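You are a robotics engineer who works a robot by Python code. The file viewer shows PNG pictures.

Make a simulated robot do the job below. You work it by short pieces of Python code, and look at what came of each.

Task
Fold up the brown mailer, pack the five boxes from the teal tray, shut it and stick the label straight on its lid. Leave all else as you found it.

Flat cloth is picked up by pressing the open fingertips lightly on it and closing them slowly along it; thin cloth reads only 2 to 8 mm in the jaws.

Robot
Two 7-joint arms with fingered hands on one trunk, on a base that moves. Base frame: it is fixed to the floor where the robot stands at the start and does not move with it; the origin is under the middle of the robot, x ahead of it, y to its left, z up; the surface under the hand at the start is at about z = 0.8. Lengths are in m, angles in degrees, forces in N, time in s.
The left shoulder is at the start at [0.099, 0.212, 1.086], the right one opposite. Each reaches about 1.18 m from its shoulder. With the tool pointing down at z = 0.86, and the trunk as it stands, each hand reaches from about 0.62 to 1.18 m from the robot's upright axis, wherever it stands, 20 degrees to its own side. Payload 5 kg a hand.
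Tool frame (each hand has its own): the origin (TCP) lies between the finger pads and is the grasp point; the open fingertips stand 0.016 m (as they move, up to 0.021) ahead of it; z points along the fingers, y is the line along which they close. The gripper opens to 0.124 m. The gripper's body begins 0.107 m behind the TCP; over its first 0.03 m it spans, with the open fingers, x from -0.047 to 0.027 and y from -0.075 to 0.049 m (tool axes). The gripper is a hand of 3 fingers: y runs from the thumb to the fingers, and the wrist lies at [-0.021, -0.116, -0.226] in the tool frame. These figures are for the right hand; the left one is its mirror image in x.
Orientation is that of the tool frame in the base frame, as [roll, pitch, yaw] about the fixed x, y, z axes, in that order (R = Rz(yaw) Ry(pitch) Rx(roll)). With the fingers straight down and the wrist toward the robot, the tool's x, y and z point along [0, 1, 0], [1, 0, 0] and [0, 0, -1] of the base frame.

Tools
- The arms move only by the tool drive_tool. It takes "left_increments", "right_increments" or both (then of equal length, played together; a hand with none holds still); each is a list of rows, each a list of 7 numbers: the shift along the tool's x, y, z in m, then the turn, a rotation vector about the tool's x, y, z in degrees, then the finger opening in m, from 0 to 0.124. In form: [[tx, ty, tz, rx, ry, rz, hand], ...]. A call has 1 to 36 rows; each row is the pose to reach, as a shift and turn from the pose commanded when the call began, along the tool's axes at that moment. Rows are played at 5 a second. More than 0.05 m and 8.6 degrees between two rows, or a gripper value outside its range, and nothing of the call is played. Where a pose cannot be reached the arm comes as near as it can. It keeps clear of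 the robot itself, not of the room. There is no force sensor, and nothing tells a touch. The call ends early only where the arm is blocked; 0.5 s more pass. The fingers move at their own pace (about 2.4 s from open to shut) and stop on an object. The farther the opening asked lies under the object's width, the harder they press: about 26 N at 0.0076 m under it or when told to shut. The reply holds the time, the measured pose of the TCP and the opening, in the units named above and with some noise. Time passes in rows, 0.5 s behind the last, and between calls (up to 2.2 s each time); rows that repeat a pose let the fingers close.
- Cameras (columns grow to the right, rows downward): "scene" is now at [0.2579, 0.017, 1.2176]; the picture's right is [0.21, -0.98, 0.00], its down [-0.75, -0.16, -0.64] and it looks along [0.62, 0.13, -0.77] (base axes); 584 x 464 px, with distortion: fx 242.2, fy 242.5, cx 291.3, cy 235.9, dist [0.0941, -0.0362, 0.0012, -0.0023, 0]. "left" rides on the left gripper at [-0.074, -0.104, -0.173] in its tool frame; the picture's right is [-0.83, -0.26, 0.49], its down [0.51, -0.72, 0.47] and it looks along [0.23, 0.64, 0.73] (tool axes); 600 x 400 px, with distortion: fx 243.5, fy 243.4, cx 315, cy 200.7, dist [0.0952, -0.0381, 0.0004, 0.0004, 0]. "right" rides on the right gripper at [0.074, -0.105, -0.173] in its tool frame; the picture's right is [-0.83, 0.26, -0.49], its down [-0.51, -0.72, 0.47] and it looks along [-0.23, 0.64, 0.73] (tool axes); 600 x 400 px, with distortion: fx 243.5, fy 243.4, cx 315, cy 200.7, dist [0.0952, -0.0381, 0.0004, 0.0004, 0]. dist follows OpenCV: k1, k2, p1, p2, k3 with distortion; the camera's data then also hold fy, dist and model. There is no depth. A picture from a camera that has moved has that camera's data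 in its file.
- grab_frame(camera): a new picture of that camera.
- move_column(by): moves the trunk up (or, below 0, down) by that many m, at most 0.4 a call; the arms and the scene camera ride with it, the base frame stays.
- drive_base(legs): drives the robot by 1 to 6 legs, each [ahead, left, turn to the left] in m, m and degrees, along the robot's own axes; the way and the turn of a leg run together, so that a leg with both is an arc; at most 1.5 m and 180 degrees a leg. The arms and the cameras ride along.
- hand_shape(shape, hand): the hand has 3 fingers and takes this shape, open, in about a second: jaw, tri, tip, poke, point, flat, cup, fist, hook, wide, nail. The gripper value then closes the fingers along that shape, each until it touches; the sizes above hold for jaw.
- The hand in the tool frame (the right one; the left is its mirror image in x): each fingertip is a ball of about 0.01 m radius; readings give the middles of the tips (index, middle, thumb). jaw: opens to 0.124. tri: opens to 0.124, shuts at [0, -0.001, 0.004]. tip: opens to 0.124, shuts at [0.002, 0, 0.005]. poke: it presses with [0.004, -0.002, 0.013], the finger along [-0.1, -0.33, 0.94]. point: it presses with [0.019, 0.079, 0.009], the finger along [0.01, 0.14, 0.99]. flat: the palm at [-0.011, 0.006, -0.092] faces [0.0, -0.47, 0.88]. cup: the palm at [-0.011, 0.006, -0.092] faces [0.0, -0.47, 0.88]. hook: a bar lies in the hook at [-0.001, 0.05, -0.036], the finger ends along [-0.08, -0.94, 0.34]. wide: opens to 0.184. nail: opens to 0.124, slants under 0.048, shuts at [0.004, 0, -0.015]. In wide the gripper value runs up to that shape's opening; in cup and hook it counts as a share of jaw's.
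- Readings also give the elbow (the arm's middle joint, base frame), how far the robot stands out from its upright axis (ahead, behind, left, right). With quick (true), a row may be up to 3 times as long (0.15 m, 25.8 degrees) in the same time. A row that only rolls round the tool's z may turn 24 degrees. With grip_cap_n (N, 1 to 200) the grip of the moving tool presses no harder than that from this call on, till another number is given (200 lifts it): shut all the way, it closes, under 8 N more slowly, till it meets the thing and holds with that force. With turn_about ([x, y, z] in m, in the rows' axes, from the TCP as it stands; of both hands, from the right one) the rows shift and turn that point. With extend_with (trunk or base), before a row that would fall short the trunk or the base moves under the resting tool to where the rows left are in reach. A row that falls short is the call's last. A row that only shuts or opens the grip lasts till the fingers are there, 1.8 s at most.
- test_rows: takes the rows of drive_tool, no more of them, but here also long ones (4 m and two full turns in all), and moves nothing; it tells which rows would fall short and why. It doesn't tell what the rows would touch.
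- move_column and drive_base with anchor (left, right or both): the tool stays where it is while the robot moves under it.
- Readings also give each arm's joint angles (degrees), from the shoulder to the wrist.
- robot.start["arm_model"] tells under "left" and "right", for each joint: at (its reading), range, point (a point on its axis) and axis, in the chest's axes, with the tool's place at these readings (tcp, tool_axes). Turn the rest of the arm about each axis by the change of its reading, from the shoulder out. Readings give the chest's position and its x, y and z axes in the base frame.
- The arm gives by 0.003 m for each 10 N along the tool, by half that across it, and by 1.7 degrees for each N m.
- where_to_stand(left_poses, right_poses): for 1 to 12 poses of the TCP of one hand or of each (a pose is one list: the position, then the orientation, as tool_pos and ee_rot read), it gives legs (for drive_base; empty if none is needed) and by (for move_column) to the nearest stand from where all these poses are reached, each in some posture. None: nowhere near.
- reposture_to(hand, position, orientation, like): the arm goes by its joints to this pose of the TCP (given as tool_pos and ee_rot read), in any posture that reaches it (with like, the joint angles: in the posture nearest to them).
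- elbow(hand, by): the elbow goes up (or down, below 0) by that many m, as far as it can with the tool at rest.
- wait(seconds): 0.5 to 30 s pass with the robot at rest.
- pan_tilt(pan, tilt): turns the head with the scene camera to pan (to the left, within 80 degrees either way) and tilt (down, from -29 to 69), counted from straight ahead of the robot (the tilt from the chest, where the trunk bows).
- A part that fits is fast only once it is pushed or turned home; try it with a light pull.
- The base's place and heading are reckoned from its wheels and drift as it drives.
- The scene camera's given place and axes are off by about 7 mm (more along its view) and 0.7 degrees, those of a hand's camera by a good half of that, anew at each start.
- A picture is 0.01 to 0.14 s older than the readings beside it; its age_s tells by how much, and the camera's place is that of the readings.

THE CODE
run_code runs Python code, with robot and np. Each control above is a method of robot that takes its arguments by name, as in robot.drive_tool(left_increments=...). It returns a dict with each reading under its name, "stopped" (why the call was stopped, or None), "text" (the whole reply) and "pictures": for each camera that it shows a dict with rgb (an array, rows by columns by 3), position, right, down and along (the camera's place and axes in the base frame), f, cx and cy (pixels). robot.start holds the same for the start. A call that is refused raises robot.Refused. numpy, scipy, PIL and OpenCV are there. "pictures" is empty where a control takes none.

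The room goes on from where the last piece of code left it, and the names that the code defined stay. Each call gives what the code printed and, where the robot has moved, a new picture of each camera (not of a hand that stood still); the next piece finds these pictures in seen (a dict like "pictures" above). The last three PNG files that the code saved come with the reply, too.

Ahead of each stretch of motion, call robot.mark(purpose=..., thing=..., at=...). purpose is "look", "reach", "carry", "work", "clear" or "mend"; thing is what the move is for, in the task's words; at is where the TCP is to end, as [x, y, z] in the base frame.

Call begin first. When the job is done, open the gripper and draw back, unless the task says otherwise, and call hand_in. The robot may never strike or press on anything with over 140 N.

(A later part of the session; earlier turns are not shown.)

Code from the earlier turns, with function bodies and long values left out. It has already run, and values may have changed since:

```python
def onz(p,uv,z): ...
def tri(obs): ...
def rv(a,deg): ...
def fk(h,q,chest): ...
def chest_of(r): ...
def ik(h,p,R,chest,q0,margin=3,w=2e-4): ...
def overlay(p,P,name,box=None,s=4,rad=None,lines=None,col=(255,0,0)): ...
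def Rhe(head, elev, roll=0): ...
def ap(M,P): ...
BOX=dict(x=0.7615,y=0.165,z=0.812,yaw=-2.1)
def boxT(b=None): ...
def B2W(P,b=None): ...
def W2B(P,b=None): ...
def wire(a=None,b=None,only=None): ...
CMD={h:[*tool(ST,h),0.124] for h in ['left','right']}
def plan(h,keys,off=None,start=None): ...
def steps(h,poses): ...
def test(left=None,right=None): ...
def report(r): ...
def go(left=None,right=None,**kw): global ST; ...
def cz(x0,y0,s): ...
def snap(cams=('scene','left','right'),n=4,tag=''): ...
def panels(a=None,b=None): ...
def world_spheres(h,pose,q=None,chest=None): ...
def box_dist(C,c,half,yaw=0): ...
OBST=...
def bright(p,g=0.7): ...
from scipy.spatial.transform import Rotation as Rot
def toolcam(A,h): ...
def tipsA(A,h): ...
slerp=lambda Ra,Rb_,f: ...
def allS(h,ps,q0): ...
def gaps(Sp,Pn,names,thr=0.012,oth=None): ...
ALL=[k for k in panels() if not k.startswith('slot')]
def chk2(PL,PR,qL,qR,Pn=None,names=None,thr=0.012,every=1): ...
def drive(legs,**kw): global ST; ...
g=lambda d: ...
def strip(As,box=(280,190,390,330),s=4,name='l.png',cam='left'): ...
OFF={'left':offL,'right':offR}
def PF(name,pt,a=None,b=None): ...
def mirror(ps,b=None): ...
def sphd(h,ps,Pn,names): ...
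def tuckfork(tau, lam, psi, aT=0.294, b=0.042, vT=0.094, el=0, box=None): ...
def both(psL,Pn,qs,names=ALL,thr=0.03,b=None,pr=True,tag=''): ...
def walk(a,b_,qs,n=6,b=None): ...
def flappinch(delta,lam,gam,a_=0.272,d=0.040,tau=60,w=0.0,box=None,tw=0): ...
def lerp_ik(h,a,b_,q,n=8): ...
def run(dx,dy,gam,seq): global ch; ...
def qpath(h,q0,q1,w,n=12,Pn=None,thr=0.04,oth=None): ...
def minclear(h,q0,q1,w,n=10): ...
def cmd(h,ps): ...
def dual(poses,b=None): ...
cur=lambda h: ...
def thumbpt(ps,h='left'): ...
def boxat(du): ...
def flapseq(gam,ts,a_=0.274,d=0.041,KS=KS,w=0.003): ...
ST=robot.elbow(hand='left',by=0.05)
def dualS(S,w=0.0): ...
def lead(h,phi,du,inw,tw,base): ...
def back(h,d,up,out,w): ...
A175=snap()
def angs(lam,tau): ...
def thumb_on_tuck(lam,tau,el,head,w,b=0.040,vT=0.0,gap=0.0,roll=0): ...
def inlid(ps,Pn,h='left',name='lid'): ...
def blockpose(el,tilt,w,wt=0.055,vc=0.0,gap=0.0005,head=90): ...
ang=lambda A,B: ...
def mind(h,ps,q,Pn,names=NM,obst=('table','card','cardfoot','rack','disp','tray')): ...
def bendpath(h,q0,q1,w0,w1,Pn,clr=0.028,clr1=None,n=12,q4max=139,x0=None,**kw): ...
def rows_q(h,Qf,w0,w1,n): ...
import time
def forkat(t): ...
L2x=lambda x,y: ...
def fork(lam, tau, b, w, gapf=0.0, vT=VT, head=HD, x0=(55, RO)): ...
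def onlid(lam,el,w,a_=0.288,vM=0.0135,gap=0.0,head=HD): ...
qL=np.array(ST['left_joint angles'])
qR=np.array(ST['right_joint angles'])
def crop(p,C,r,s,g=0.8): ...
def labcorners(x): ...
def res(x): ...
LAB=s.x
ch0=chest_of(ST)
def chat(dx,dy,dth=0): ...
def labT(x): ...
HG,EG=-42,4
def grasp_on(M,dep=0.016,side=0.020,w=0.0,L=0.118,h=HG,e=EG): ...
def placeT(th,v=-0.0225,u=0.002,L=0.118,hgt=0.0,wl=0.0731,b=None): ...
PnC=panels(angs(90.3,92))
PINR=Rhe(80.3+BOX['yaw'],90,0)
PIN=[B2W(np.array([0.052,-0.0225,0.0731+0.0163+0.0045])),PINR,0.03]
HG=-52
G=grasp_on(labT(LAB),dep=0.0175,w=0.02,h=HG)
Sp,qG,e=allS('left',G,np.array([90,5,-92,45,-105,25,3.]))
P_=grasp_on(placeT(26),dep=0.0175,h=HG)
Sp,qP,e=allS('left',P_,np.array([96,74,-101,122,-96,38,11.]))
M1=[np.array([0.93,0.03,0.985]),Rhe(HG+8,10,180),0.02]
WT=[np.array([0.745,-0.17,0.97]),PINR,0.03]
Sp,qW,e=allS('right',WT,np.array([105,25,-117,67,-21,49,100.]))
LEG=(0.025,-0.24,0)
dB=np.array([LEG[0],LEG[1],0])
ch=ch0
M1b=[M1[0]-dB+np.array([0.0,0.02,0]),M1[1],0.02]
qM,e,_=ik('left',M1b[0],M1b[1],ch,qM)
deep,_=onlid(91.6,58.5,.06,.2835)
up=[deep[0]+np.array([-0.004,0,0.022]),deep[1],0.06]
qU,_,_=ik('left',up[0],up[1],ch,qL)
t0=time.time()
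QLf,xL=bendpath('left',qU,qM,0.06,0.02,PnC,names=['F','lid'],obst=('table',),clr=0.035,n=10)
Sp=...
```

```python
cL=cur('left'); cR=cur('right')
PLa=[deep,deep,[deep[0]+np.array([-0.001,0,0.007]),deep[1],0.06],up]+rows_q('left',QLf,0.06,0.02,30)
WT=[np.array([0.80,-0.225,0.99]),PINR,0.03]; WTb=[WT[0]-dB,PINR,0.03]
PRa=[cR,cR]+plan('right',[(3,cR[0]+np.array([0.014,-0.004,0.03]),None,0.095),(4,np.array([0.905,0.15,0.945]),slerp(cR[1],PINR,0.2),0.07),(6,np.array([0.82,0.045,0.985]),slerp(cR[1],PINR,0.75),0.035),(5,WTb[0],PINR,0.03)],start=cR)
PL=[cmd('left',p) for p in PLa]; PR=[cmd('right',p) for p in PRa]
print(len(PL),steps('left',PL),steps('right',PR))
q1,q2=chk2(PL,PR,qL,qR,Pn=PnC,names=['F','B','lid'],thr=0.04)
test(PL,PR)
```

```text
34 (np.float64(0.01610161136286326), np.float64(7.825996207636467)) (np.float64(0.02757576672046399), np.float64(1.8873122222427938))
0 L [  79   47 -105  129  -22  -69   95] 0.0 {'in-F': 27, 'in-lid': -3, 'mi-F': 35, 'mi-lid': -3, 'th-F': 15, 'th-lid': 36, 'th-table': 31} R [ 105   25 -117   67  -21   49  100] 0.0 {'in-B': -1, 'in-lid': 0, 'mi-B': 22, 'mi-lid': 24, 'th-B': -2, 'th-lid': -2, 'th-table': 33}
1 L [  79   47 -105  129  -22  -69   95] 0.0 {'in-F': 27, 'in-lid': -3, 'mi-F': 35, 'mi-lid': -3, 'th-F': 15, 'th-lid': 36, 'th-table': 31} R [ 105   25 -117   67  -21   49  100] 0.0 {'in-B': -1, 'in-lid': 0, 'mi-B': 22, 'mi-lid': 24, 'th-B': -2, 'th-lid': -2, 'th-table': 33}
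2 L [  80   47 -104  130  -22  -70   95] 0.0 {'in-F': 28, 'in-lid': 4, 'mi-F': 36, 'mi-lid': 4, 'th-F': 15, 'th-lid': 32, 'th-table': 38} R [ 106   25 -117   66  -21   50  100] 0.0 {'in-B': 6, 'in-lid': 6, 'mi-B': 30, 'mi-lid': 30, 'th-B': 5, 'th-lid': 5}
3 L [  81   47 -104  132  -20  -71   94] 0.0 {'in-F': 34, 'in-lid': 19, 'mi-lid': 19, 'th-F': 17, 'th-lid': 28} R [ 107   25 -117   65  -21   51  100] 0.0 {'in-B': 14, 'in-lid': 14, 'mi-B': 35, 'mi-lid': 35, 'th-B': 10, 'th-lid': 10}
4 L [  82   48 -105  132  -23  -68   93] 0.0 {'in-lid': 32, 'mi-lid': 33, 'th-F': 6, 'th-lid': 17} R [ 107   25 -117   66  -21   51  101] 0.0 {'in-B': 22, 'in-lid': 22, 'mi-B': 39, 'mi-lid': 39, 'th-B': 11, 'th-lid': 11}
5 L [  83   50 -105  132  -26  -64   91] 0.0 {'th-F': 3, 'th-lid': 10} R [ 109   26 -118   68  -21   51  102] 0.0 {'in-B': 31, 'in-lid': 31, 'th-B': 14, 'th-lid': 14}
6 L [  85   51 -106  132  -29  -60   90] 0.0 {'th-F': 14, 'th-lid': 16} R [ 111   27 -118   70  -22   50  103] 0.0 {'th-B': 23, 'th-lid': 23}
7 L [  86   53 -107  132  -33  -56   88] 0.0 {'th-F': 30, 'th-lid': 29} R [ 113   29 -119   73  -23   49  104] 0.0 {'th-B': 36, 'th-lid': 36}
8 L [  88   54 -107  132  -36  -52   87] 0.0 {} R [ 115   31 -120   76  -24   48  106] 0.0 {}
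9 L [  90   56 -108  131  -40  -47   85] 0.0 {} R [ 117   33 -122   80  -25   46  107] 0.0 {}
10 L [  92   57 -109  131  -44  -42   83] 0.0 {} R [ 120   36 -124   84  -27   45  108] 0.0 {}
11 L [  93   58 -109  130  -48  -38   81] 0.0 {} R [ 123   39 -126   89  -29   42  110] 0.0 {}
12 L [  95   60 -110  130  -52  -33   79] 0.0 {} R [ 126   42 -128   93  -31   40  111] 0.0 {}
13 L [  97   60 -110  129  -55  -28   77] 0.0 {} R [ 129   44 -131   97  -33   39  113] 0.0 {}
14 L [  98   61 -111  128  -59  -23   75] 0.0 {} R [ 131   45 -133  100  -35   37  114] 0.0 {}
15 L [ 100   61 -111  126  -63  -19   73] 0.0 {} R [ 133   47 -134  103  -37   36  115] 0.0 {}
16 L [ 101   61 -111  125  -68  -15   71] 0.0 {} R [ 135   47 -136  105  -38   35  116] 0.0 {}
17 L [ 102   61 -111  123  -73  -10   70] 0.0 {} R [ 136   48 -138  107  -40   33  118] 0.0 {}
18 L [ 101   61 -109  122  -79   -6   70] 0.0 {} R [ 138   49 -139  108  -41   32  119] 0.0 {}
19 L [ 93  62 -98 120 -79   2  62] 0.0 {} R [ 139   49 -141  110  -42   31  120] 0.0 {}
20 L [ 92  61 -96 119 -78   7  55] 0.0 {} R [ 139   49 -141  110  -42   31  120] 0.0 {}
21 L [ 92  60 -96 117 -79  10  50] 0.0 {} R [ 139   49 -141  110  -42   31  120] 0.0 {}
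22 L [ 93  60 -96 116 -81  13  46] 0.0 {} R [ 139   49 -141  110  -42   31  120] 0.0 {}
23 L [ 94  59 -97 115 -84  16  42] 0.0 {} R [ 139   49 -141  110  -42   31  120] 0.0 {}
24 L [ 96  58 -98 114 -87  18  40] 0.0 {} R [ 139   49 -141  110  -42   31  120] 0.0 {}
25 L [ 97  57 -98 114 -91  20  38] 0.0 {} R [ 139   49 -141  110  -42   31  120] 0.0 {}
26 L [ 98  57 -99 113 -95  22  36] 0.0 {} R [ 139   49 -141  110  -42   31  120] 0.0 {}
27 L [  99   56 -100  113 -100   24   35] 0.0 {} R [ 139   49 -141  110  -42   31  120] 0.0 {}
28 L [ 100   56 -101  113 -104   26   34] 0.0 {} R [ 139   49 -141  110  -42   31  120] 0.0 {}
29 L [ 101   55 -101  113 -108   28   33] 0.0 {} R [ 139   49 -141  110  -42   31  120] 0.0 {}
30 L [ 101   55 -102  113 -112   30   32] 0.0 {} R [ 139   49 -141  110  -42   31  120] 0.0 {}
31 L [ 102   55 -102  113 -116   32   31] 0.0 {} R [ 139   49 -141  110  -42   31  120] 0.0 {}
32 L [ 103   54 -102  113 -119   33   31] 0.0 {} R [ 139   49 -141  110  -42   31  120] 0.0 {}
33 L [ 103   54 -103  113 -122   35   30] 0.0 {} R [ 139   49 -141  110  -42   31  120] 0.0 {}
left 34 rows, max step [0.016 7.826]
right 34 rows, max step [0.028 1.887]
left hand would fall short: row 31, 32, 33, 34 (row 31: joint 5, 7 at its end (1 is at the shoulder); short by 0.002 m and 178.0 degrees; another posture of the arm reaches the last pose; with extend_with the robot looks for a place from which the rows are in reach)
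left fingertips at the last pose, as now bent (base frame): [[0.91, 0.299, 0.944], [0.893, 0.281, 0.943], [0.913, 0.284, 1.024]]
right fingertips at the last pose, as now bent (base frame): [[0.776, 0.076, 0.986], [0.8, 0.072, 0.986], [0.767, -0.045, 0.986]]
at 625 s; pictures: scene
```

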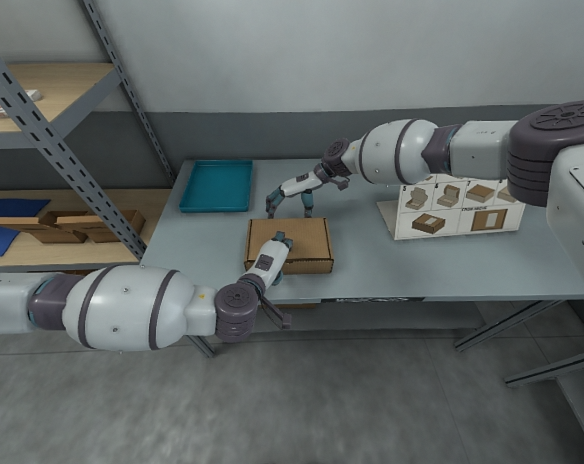

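```python
pA,RA,_=fk('left',QLf(0.14),ch); pB,RB,_=fk('left',QLf(0.32),ch)
PLa=[deep,deep]+plan('left',[(4,deep[0]+np.array([-0.006,0.002,0.042]),slerp(deep[1],RA,0.12),0.06),(5,np.array([0.745,0.226,0.972]),RA,0.05),(8,pB,RB,0.03)],start=deep)
PRa=[cR,cR]+plan('right',[(3,cR[0]+np.array([0.015,-0.004,0.03]),None,0.095),(4,np.array([0.905,0.15,0.945]),slerp(cR[1],PINR,0.2),0.07),(5,np.array([0.825,0.05,0.985]),slerp(cR[1],PINR,0.75),0.035),(5,WTb[0],PINR,0.03)],start=cR)
PL=[cmd('left',p) for p in PLa]; PR=[cmd('right',p) for p in PRa]
print(len(PL),len(PR),steps('left',PL),steps('right',PR))
q1,q2=chk2(PL,PR,qL,qR,Pn=PnC,names=['F','B','lid'],thr=0.05)
SRw,_,_=allS('right',WTb,q2)
for f in np.linspace(0,1,9):
    q=q1+(qM-q1)*f; p,R,J=fk('left',q,ch); Sp=world_spheres('left',[p,R,0.03],q,ch)
    print(round(f,2),q.round().astype(int),p.round(3),J[3].round(2),gaps(Sp,PnC,ALL,0.08,SRw))
test(PL,PR)
```

```text
19 19 (np.float64(0.016112993719683805), np.float64(6.546650870762037)) (np.float64(0.03191297795915686), np.float64(2.3574004701278914))
0 L [  79   47 -105  129  -22  -69   95] 0.0 {'in-F': 27, 'in-lid': -3, 'mi-F': 35, 'mi-lid': -3, 'th-F': 15, 'th-lid': 36, 'th-table': 31} R [ 105   25 -117   67  -21   49  100] 0.0 {'in-B': -1, 'in-lid': 0, 'mi-B': 22, 'mi-lid': 24, 'th-B': -2, 'th-lid': -2, 'th-table': 33}
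1 L [  79   47 -105  129  -22  -69   95] 0.0 {'in-F': 27, 'in-lid': -3, 'mi-F': 35, 'mi-lid': -3, 'th-F': 15, 'th-lid': 36, 'th-table': 31} R [ 105   25 -117   67  -21   49  100] 0.0 {'in-B': -1, 'in-lid': 0, 'mi-B': 22, 'mi-lid': 24, 'th-B': -2, 'th-lid': -2, 'th-table': 33}
2 L [  80   47 -104  131  -22  -70   94] 0.0 {'in-F': 27, 'in-lid': 7, 'mi-F': 35, 'mi-lid': 7, 'th-F': 17, 'th-lid': 32, 'th-table': 40} R [ 106   25 -117   66  -21   50  100] 0.0 {'in-B': 7, 'in-lid': 7, 'mi-B': 30, 'mi-lid': 30, 'th-B': 5, 'th-lid': 5, 'th-table': 42}
3 L [  81   47 -104  132  -22  -70   94] 0.0 {'in-F': 31, 'in-lid': 17, 'mi-F': 38, 'mi-lid': 18, 'th-F': 18, 'th-lid': 29} R [ 107   24 -117   65  -21   51  100] 0.0 {'in-B': 15, 'in-lid': 15, 'mi-B': 36, 'mi-lid': 36, 'th-B': 11, 'th-lid': 11}
4 L [  81   48 -104  133  -22  -70   93] 0.0 {'in-F': 38, 'in-lid': 28, 'mi-F': 45, 'mi-lid': 29, 'th-F': 17, 'th-lid': 28} R [ 107   25 -117   66  -21   51  101] 0.0 {'in-B': 22, 'in-lid': 22, 'mi-B': 40, 'mi-lid': 40, 'th-B': 12, 'th-lid': 12}
5 L [  82   49 -105  134  -22  -70   92] 0.0 {'in-F': 48, 'in-lid': 40, 'mi-lid': 41, 'th-F': 18, 'th-lid': 28} R [ 109   26 -118   67  -21   51  102] 0.0 {'in-B': 31, 'in-lid': 31, 'mi-B': 44, 'mi-lid': 44, 'th-B': 14, 'th-lid': 14}
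6 L [  83   50 -105  135  -23  -68   90] 0.0 {'th-F': 20, 'th-lid': 29} R [ 111   27 -118   70  -22   50  103] 0.0 {'in-B': 42, 'in-lid': 42, 'th-B': 23, 'th-lid': 23}
7 L [  85   51 -106  135  -26  -64   89] 0.0 {'th-F': 27, 'th-lid': 33} R [ 113   29 -119   73  -23   49  104] 0.0 {'th-B': 36, 'th-lid': 36}
8 L [  86   53 -106  135  -30  -60   87] 0.0 {'th-F': 38, 'th-lid': 41} R [ 115   31 -120   76  -24   48  106] 0.0 {'th-B': 48, 'th-lid': 48}
9 L [  88   55 -107  134  -34  -55   86] 0.0 {} R [ 118   34 -122   80  -25   46  107] 0.0 {}
10 L [  89   56 -108  134  -37  -51   85] 0.0 {} R [ 121   37 -124   86  -27   44  109] 0.0 {}
11 L [  90   57 -108  133  -40  -47   84] 0.0 {} R [ 125   40 -127   91  -30   41  111] 0.0 {}
12 L [  91   58 -109  132  -43  -44   83] 0.0 {} R [ 128   43 -130   96  -33   39  112] 0.0 {}
13 L [  92   58 -109  132  -46  -41   82] 0.0 {} R [ 131   45 -132  100  -35   37  114] 0.0 {}
14 L [  93   59 -109  131  -49  -37   81] 0.0 {} R [ 133   46 -134  102  -37   36  115] 0.0 {}
15 L [  94   60 -109  130  -52  -34   80] 0.0 {} R [ 135   47 -136  105  -38   34  117] 0.0 {}
16 L [  95   60 -110  129  -54  -31   79] 0.0 {} R [ 137   48 -138  107  -40   33  118] 0.0 {}
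17 L [  96   61 -110  129  -56  -28   78] 0.0 {} R [ 138   49 -140  108  -41   32  119] 0.0 {}
18 L [  98   61 -111  128  -57  -26   76] 0.0 {} R [ 139   49 -141  110  -42   31  120] 0.0 {}
0.0 [  98   61 -111  128  -57  -26   76] [0.776 0.243 1.003] [0.46 0.8  1.24] {}
0.12 [  96   60 -107  126  -65  -17   69] [0.779 0.226 1.01 ] [0.46 0.8  1.23] {}
0.25 [  95   59 -103  124  -74   -8   62] [0.784 0.215 1.011] [0.47 0.8  1.23] {}
0.38 [ 93  58 -99 123 -82   1  55] [0.792 0.21  1.009] [0.47 0.79 1.22] {}
0.5 [ 91  58 -96 121 -90   9  48] [0.805 0.212 1.004] [0.48 0.79 1.21] {}
0.62 [ 90  57 -92 119 -98  18  41] [0.824 0.221 0.997] [0.48 0.78 1.21] {'in-lid': 74}
0.75 [  88   56  -88  117 -106   27   35] [0.847 0.237 0.991] [0.48 0.78 1.2 ] {'in-lid': 62, 'in-eFL': 79, 'in-oL': 78, 'in-sL': 76, 'in-iL': 76, 'in-dL': 75, 'mi-lid': 64, 'mi-tuck': 78, 'pa-lid': 79, 'pa-sL': 80, 'pa-iL': 80, 'pa-dL': 80}
0.88 [  87   55  -85  115 -114   35   28] [0.875 0.26  0.986] [0.48 0.78 1.19] {'in-B': 71, 'in-lid': 56, 'in-eFL': 78, 'in-eBL': 66, 'in-oL': 63, 'in-sL': 60, 'in-iL': 60, 'in-dL': 59, 'mi-B': 79, 'mi-lid': 51, 'mi-eFL': 75, 'mi-eBL': 73, 'mi-oL': 68, 'mi-sL': 64, 'mi-iL': 64, 'mi-dL': 62, 'pa-lid': 79, 'pa-oL': 77, 'pa-sL': 77, 'pa-iL': 78, 'pa-dL': 79}
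1.0 [  85   55  -81  113 -122   44   21] [0.905 0.29  0.985] [0.49 0.77 1.18] {'in-B': 60, 'in-lid': 60, 'in-eBL': 61, 'in-oL': 58, 'in-sL': 58, 'in-iL': 59, 'in-dL': 60, 'mi-B': 56, 'mi-lid': 46, 'mi-eFL': 79, 'mi-eBL': 50, 'mi-oL': 47, 'mi-sL': 46, 'mi-iL': 46, 'mi-dL': 46}
left 19 rows, max step [0.016 6.547]
right 19 rows, max step [0.032 2.357]
every row is in reach
left fingertips at the last pose, as now bent (base frame): [[0.772, 0.203, 1.01], [0.786, 0.211, 1.03], [0.783, 0.279, 0.982]]
right fingertips at the last pose, as now bent (base frame): [[0.776, 0.076, 0.986], [0.8, 0.072, 0.986], [0.767, -0.045, 0.986]]
at 625 s; pictures: scene
```

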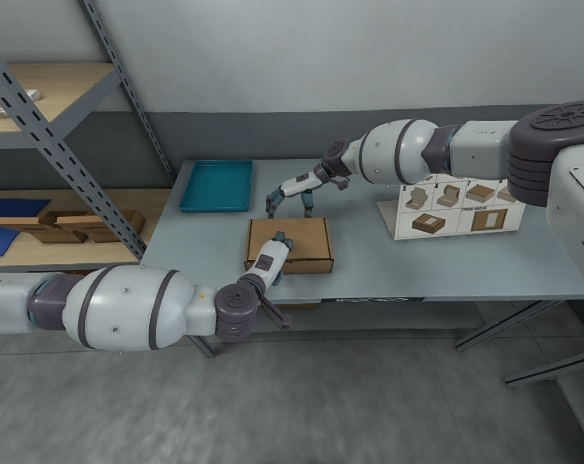

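```python
robot.mark(purpose='work',thing='lid of the brown mailer',at=[float(v) for v in PLa[3][0]])
r=go(PL[:4])
qL=np.array(ST['left_joint angles']); qR=np.array(ST['right_joint angles'])
A183=snap()
print(W2B(tipsA(A183,'left')).round(4))
overlay(bright(A183['left'],0.7),None,'l.png',(180,110,600,400),3,lines=None); overlay(bright(A183['right'],0.7),None,'r.png',None,2,lines=None)
```

```text
left pos [0.723  0.2163 0.8845] err mm [ 1.9 -0.2  3. ] rot err [-0.4 -0.   0.4] w 0.0605 jaw q [  81.   48. -104.  132.  -22.  -70.   94.] elb [0.5  0.73 1.13]
right pos [0.9071 0.1954 0.8601] err mm [2.5 1.3 2.9] rot err [ 0.2  0.3 -0.1] w 0.1019 jaw q [ 106.   25. -117.   67.  -21.   49.  100.] elb [ 0.65 -0.19  1.26]
t 626.9 stopped None
["left joints allow a turn about the tool's z of: [100.0, -130.0]"]
[[-0.0557  0.0021  0.0977]
 [-0.048   0.0262  0.0991]
 [-0.118   0.0348  0.0556]]
at 627 s; pictures: scene, left, l.png, r.png
```

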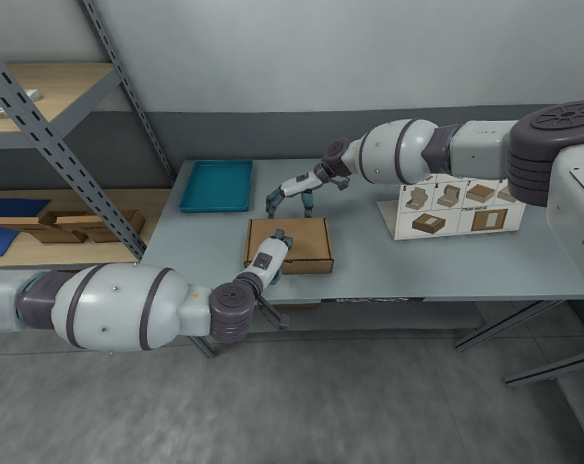

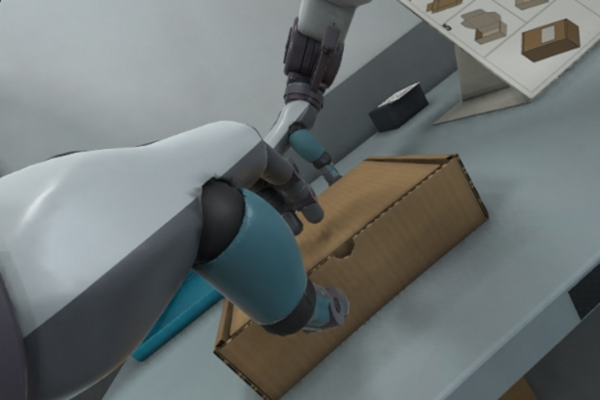

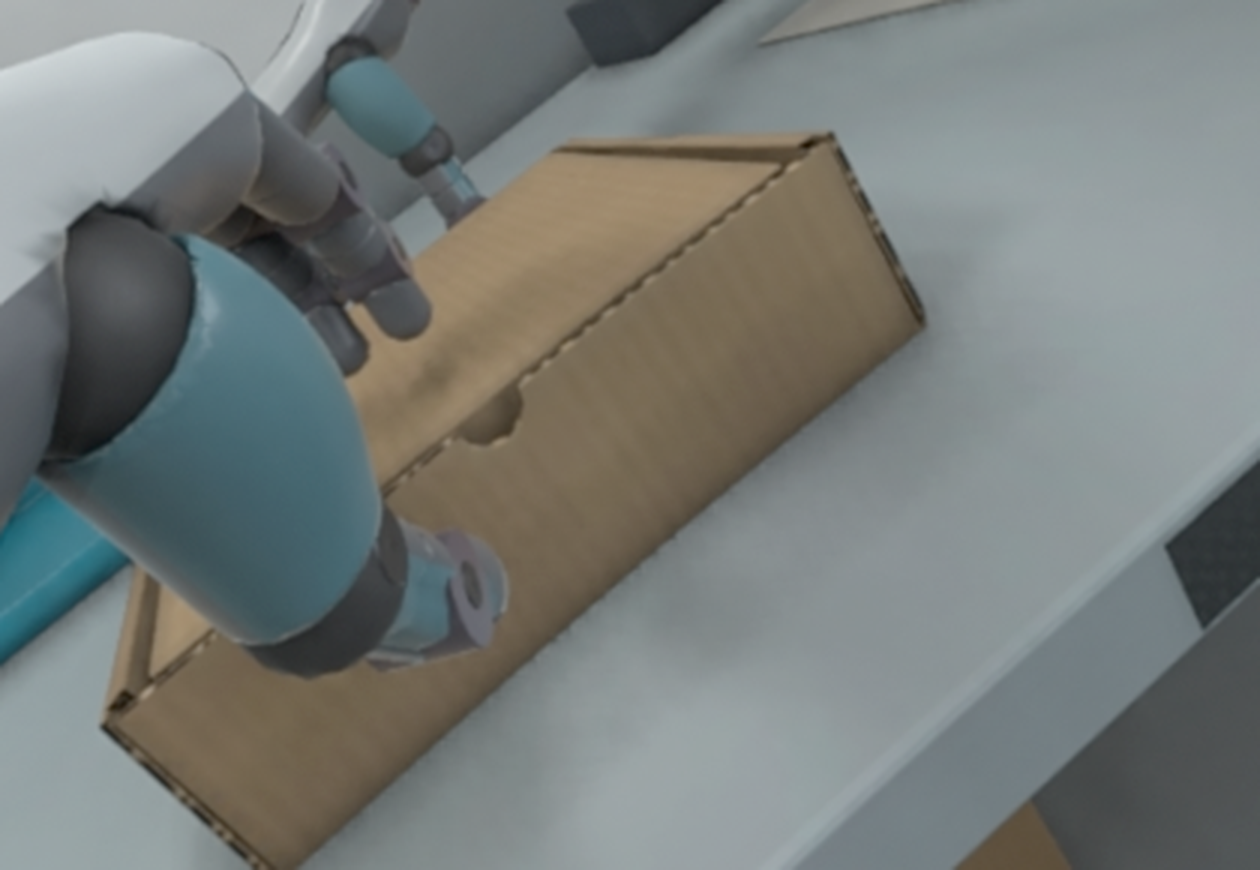

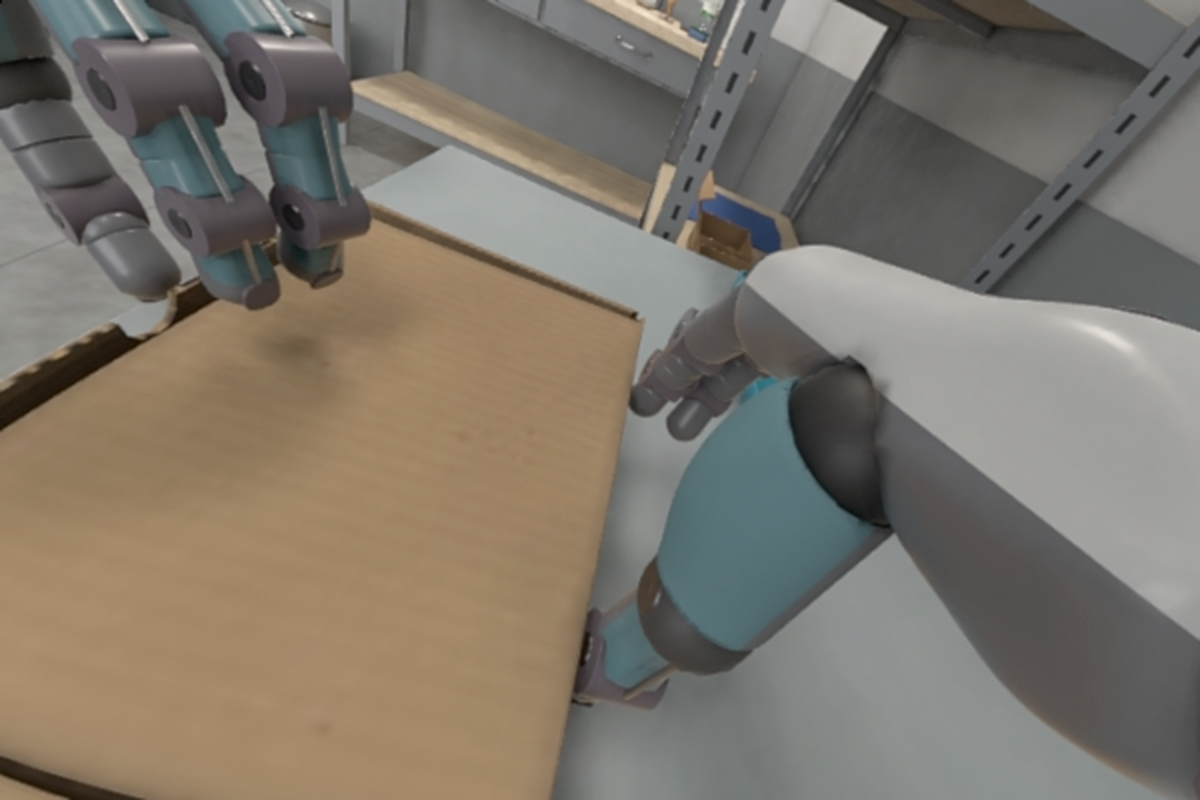

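```python
robot.mark(purpose='clear',thing='brown mailer',at=[float(v) for v in PLa[-1][0]])
PL2=PL[4:]; PR2=PR[2:]
r=go(PL2,PR2)
qL=np.array(ST['left_joint angles']); qR=np.array(ST['right_joint angles']); ch=chest_of(ST)
A184=snap()
overlay(bright(A184['scene'],0.9),None,'s.png',(150,110,450,350),4,lines=None)
print(ch[0])
```

```text
left pos [0.7757 0.2422 1.0032] err mm [ 1.2 -1.3  4.5] rot err [-0.4  0.1  0.2] w 0.0282 jaw q [  97.   61. -111.  128.  -58.  -26.   77.] elb [0.46 0.8  1.24]
right pos [0.7757 0.016  0.9906] err mm [2.7 2.  2. ] rot err [ 0.5  0.2 -0.2] w 0.0312 jaw q [ 128.   55. -125.  110.  -56.   38.  130.] elb [ 0.49 -0.4   1.38]
t 630.9 stopped None
["left joints allow a turn about the tool's z of: [50.0, -230.0]", "right joints allow a turn about the tool's z of: [20.0, -320.0]"]
[0.1858 0.1922 1.3163]
at 631 s; pictures: scene, right, left, s.png
```

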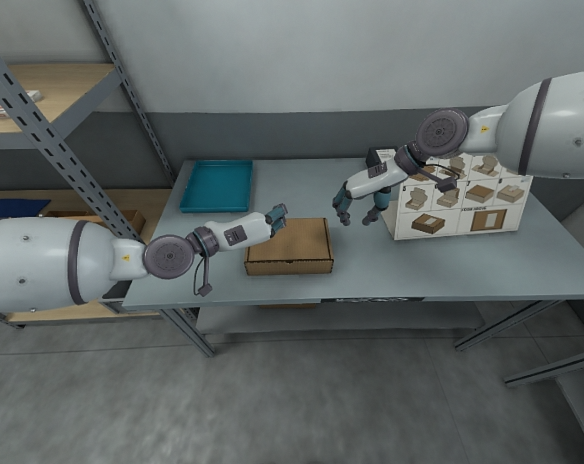

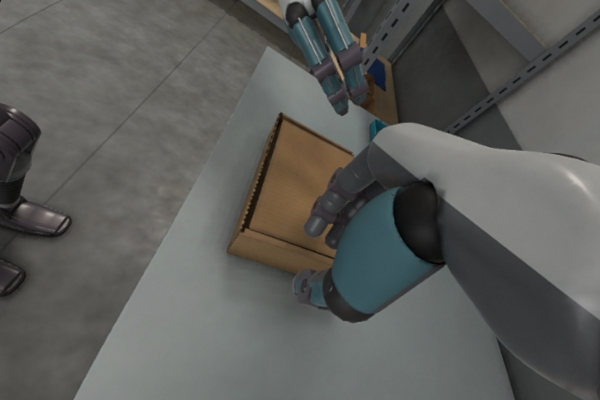

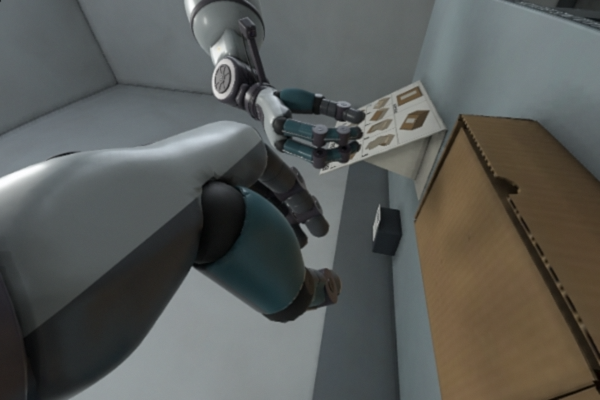

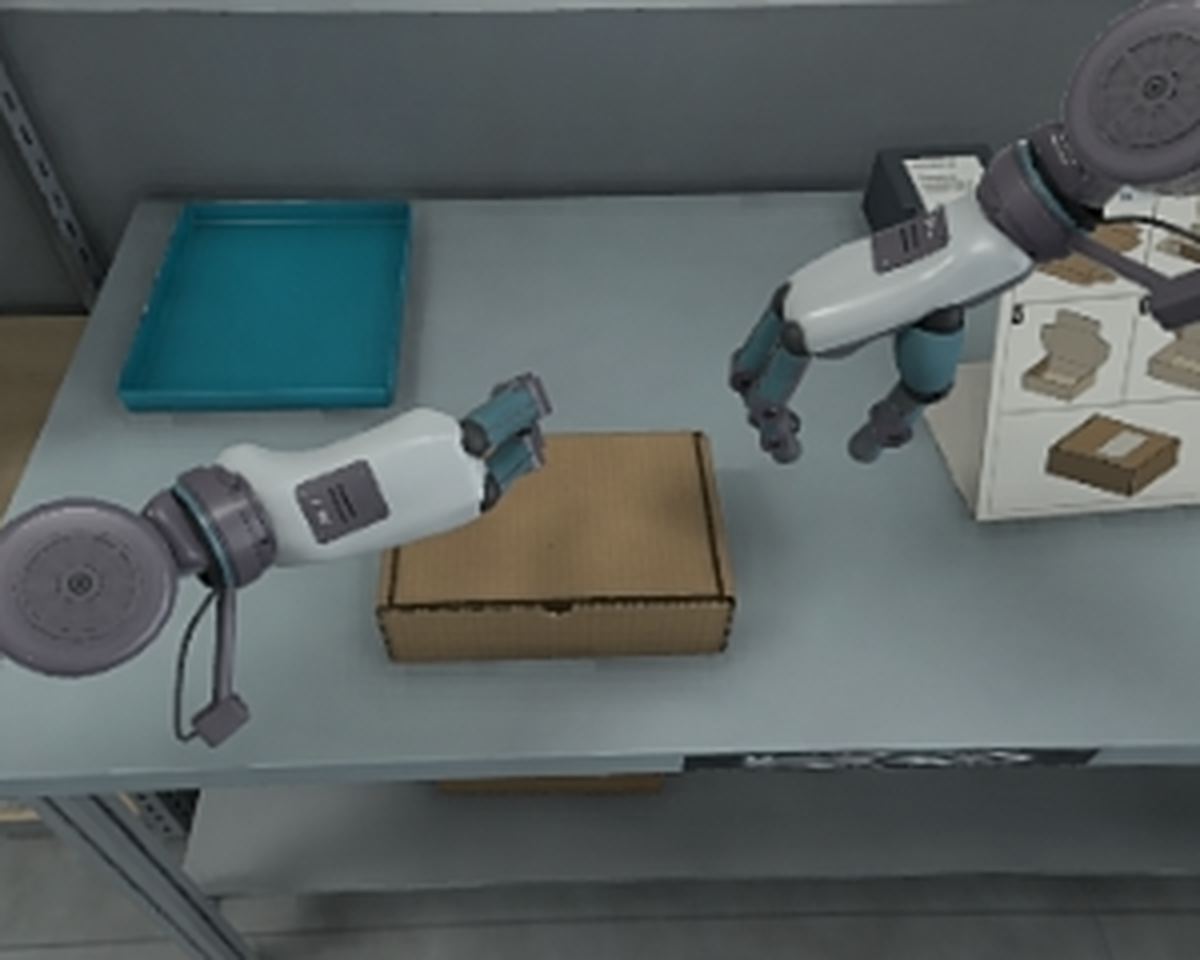

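```python
M1b[0][2]=0.995
qM,e,_=ik('left',M1b[0],M1b[1],ch,qM)
robot.mark(purpose='reach',thing='label',at=[float(v) for v in G[0]])
cm=cmd('left',M1b)
r=robot.reposture_to(hand='left',position=[float(v) for v in cm[0]],orientation=[float(v) for v in Rot.from_matrix(cm[1]).as_euler('xyz',degrees=True)],like=[float(v) for v in qM])
ST=r; CMD['left']=[cm[0],cm[1],CMD['left'][2]]; report(r)
qL=np.array(ST['left_joint angles']); qR=np.array(ST['right_joint angles'])
A185=snap()
overlay(bright(A185['left'],0.75),None,'l.png',None,2,lines=[np.r_[labcorners(LAB),labcorners(LAB)[:1]]])
# clearance during the step
for f in np.linspace(0,1,5):
    ch=(ch0[0]+dB*f,ch0[1]); o=[]
    for h,q in (('left',qL),('right',qR)):
        c=cur(h); o.append(gaps(world_spheres(h,[c[0]+dB*f,c[1],c[2]],q,ch),PnC,['lid','B','F'],0.13))
    print(f,o)
ch=chest_of(ST)
```

```text
left pos [0.9047 0.2921 0.9911] err mm [0.9 1.1 0.1] rot err [ 0.1 -0.1 -0. ] w 0.0284 jaw q [  83.   55.  -77.  114. -121.   46.   20.] elb [0.48 0.77 1.18]
right pos [0.7754 0.0158 0.9906] err mm [2.4 1.8 2. ] rot err [ 0.5  0.2 -0.1] w 0.0312 jaw q [ 128.   55. -125.  110.  -56.   39.  130.] elb [ 0.49 -0.4   1.38]
t 633.6 stopped None
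0.0 [{'in-lid': 70, 'in-B': 70, 'mi-lid': 56, 'mi-B': 65, 'mi-F': 129, 'pa-lid': 98, 'pa-B': 115, 'pa-F': 127}, {'in-lid': 105, 'in-F': 111, 'mi-lid': 106, 'mi-F': 122, 'th-lid': 129}]
0.25 [{'in-lid': 68, 'in-B': 69, 'mi-lid': 56, 'mi-B': 63, 'mi-F': 129, 'pa-lid': 93, 'pa-B': 104, 'pa-F': 128}, {}]
0.5 [{'in-lid': 68, 'in-B': 68, 'mi-lid': 56, 'mi-B': 61, 'pa-lid': 93, 'pa-B': 102}, {}]
0.75 [{'in-lid': 68, 'in-B': 68, 'mi-lid': 56, 'mi-B': 59, 'pa-lid': 93, 'pa-B': 100}, {'mi-card': 116}]
1.0 [{'in-lid': 68, 'in-B': 68, 'mi-lid': 56, 'mi-B': 58, 'pa-lid': 93, 'pa-B': 99}, {'mi-card': 113}]
at 634 s; pictures: scene, left, l.png
```

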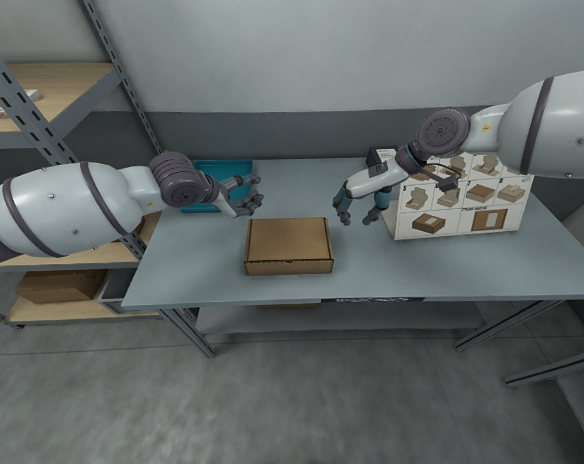

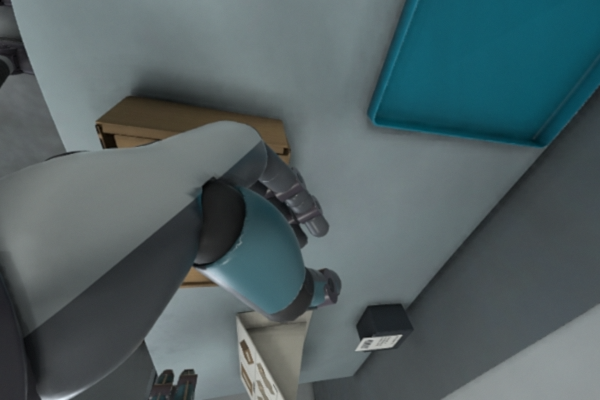

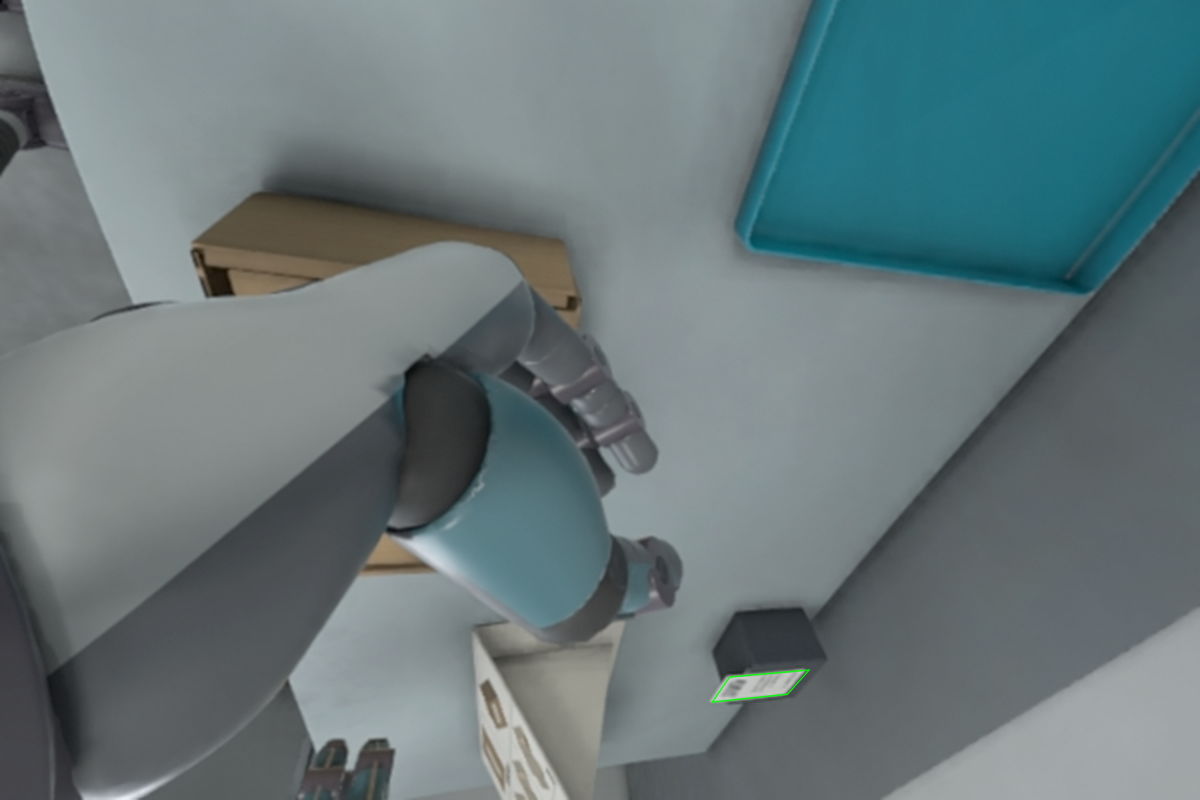

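```python
pl=A185['left']
print([onz(pl,L2x(*u),0.802).round(3).tolist() for u in [(475,628),(624,620),(497,660),(612,645)]])
r=drive([[0.025,-0.24,0]])
qL=np.array(ST['left_joint angles']); qR=np.array(ST['right_joint angles']); ch=chest_of(ST)
A186=snap()
W=wire(angs(91.3,92),only=['F','B','lid','sL','sR'])+[np.r_[labcorners(LAB),labcorners(LAB)[:1]]]
overlay(bright(A186['left'],0.75),None,'l.png',None,2,lines=W); overlay(bright(A186['scene'],0.9),None,'s.png',(130,110,430,350),4,lines=W)
for h in ('left','right'):
    p,R=toolcam(A186,h); print(h,((p-CMD[h][0])*1e3).round(1),round(ang(R,CMD[h][1]),2))
```

```text
[[0.85, -0.171, 0.802], [1.039, -0.175, 0.802], [0.882, -0.257, 0.802], [1.037, -0.242, 0.802]]
left pos [0.9309 0.0439 0.9911] err mm [ 0.  -2.8  0.1] rot err [ 0.  -0.  -0.1] w 0.0284 jaw q [  83.   55.  -77.  114. -121.   46.   20.] elb [0.51 0.53 1.18]
right pos [ 0.8004 -0.2321  0.9907] err mm [ 0.8 -2.   2.1] rot err [ 0.6  0.1 -0.3] w 0.0312 jaw q [ 128.   55. -125.  110.  -56.   39.  130.] elb [ 0.51 -0.64  1.38]
t 636.8 stopped None
[0.1785, -0.0519, -0.1] [0.2115, -0.0537, 1.3147]
left [-2.4 -5.7 -0. ] 0.05
right [ 1.1 -3.1  0.5] 0.66
at 637 s; pictures: scene, right, left, l.png, s.png
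```

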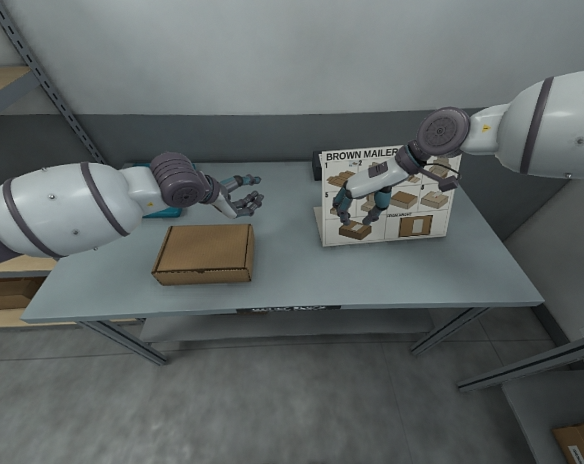

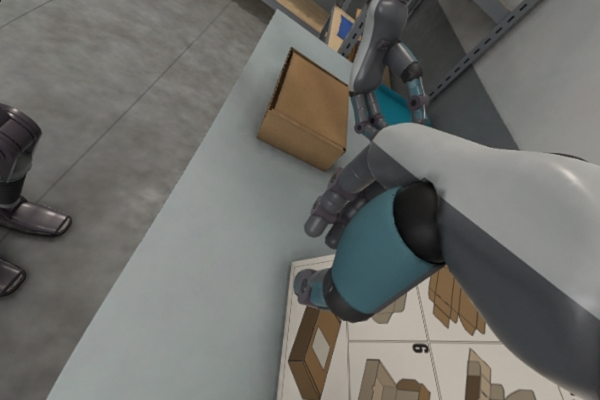

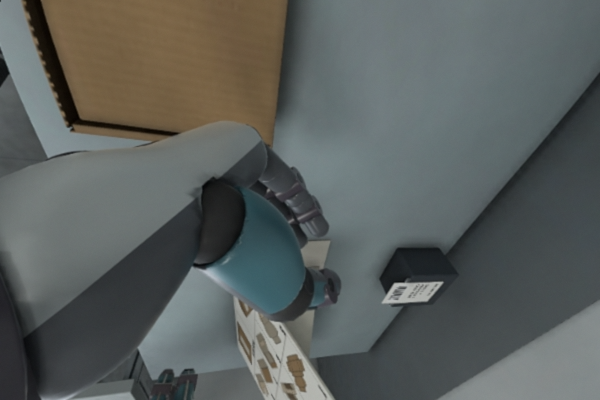

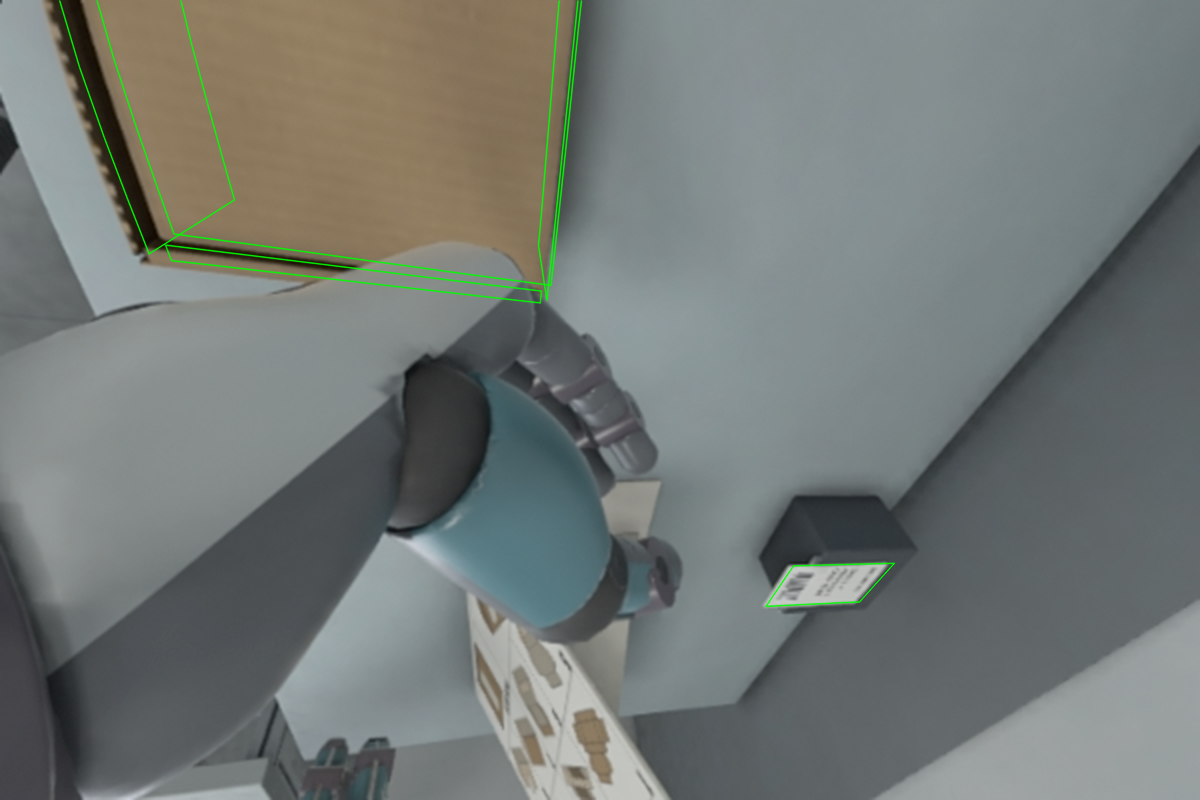

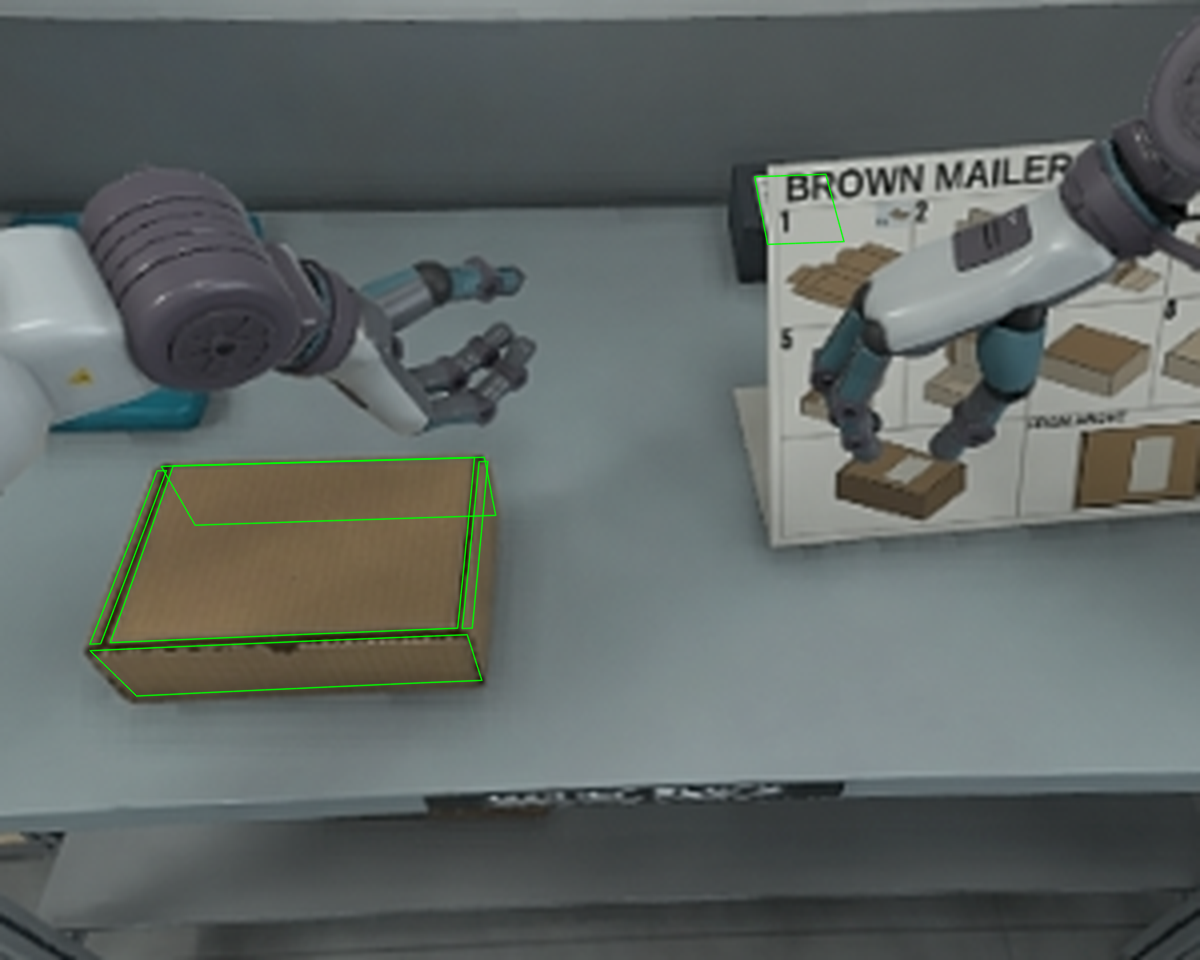

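```python
for A in (A183,A184,A185,A186):
    p,R=toolcam(A,'left'); print(((p-np.array(A['st']['left_tool_pos']))*1e3).round(1) if 'left_tool_pos' in A['st'] else [k for k in A['st']][:40])
A186b=snap(('left','right'),n=4)
for h in ('left','right'):
    p,R=toolcam(A186b,h); print(h,((p-CMD[h][0])*1e3).round(1),round(ang(R,CMD[h][1]),2))
print('card TL',tri([(A186['scene'],cz(130,110,4)(768,165)),(A175['scene'],L2x(811,284))]))
```

```text
[-1.7 -0.3 -0.8]
[0.1 1.8 0.1]
[-3.3 -2.3  1.8]
[-2.4 -2.9 -0.1]
left [-2.4 -5.7 -0. ] 0.05
right [ 1.1 -3.1  0.5] 0.66
card TL (array([ 1.0125, -0.1535,  1.0629]), array([0.0034, 0.0034]))
at 637 s; pictures: none, as the robot has not moved
```

```python
offL=np.array([-0.001,-0.004,0.0]); OFF['left']=offL; offR=np.array([0.001,-0.0025,0.0015]); OFF['right']=offR
G=grasp_on(labT(LAB),dep=0.0175,w=0.022,h=HG)
preG=[G[0]-G[1][:,2]*0.055,G[1],0.022]
cL=cur('left')
PLa=plan('left',[(7,np.array([1.065,-0.035,0.935]),slerp(cL[1],G[1],0.7),0.028),(5,G[0]-G[1][:,2]*0.09+np.array([0,0,0.004]),G[1],0.022),(3,preG[0],G[1],0.022)],start=cL)
PL=[cmd('left',p) for p in PLa]; print(steps('left',PL),preG[0])
q1,q2=chk2(PL+[cmd('left',G)],None,qL,qR,Pn=PnC,names=['F','B','lid'],thr=0.07)
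test(PL+[cmd('left',G)])
```

```text
(np.float64(0.027369502730703352), np.float64(1.0401671838739188)) [ 1.1495 -0.1558  0.8811]
0 L [  83   52  -78  110 -120   44   17] 0.0 {'in-B': 61, 'in-lid': 61, 'mi-B': 45, 'mi-lid': 47} R [ 129   55 -125  110  -57   39  130] 0.0 {}
1 L [  84   50  -78  106 -118   43   14] 0.0 {'in-B': 63, 'in-lid': 63, 'mi-B': 46, 'mi-lid': 48} R [ 129   55 -125  110  -57   39  130] 0.0 {}
2 L [  84   48  -78  102 -117   41   11] 0.0 {'in-B': 65, 'in-lid': 65, 'mi-B': 51, 'mi-lid': 52, 'pa-B': 62, 'pa-lid': 63} R [ 129   55 -125  110  -57   39  130] 0.0 {}
3 L [  84   45  -79   98 -115   40    9] 0.0 {'in-B': 69, 'in-lid': 69, 'mi-B': 55, 'mi-lid': 56, 'pa-B': 58, 'pa-lid': 59} R [ 129   55 -125  110  -57   39  130] 0.0 {}
4 L [  84   43  -79   94 -114   38    6] 0.0 {'mi-B': 61, 'mi-lid': 63, 'pa-B': 61, 'pa-lid': 63} R [ 129   55 -125  110  -57   39  130] 0.0 {}
5 L [  84   40  -79   91 -112   37    4] 0.0 {'pa-B': 69} R [ 129   55 -125  110  -57   39  130] 0.0 {}
6 L [  84   37  -79   87 -111   36    1] 0.0 {'mi-table': 69} R [ 129   55 -125  110  -57   39  130] 0.0 {}
7 L [  84   35  -79   83 -110   35   -1] 0.0 {'mi-table': 58} R [ 129   55 -125  110  -57   39  130] 0.0 {}
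8 L [  84   31  -79   79 -109   34   -4] 0.0 {'in-table': 59, 'mi-table': 47} R [ 129   55 -125  110  -57   39  130] 0.0 {}
9 L [  83   28  -80   75 -107   33   -6] 0.0 {'in-table': 47, 'mi-table': 36, 'pa-table': 66} R [ 129   55 -125  110  -57   39  130] 0.0 {}
10 L [  83   25  -80   71 -106   32   -9] 0.0 {'in-table': 38, 'mi-table': 27, 'mi-cardfoot': 56, 'pa-table': 56} R [ 129   55 -125  110  -57   39  130] 0.0 {}
11 L [  83   22  -79   67 -105   32  -11] 0.0 {'in-table': 32, 'in-disp': 70, 'mi-table': 21, 'mi-cardfoot': 47, 'pa-table': 50} R [ 129   55 -125  110  -57   39  130] 0.0 {}
12 L [  83   20  -79   64 -104   32  -12] 0.0 {'in-table': 29, 'in-disp': 57, 'mi-table': 18, 'mi-cardfoot': 44, 'th-disp': 65, 'pa-table': 47} R [ 129   55 -125  110  -57   39  130] 0.0 {}
13 L [  84   19  -79   62 -103   32  -14] 0.0 {'in-table': 27, 'in-disp': 47, 'mi-table': 15, 'mi-cardfoot': 45, 'mi-disp': 63, 'th-disp': 56, 'pa-table': 44, 'pa-cardfoot': 63} R [ 129   55 -125  110  -57   39  130] 0.0 {}
14 L [  84   17  -79   60 -102   32  -15] 0.0 {'in-table': 26, 'in-disp': 39, 'mi-table': 14, 'mi-cardfoot': 46, 'mi-disp': 57, 'th-disp': 49, 'pa-table': 43, 'pa-cardfoot': 58} R [ 129   55 -125  110  -57   39  130] 0.0 {}
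15 L [ 84   8 -76  46 -96  32 -25] 0.0 {'in-table': 22, 'in-disp': 4, 'mi-table': 11, 'mi-cardfoot': 57, 'mi-disp': 23, 'th-disp': 20, 'pa-table': 40, 'pa-cardfoot': 53, 'wr-card': 36} R [ 129   55 -125  110  -57   39  130] 0.0 {}
left 16 rows, max step [0.055 1.04 ]
every row is in reach
left fingertips at the last pose, as now bent (base frame): [[1.194, -0.194, 0.852], [1.175, -0.21, 0.853], [1.188, -0.202, 0.903]]
at 637 s; pictures: scene
```

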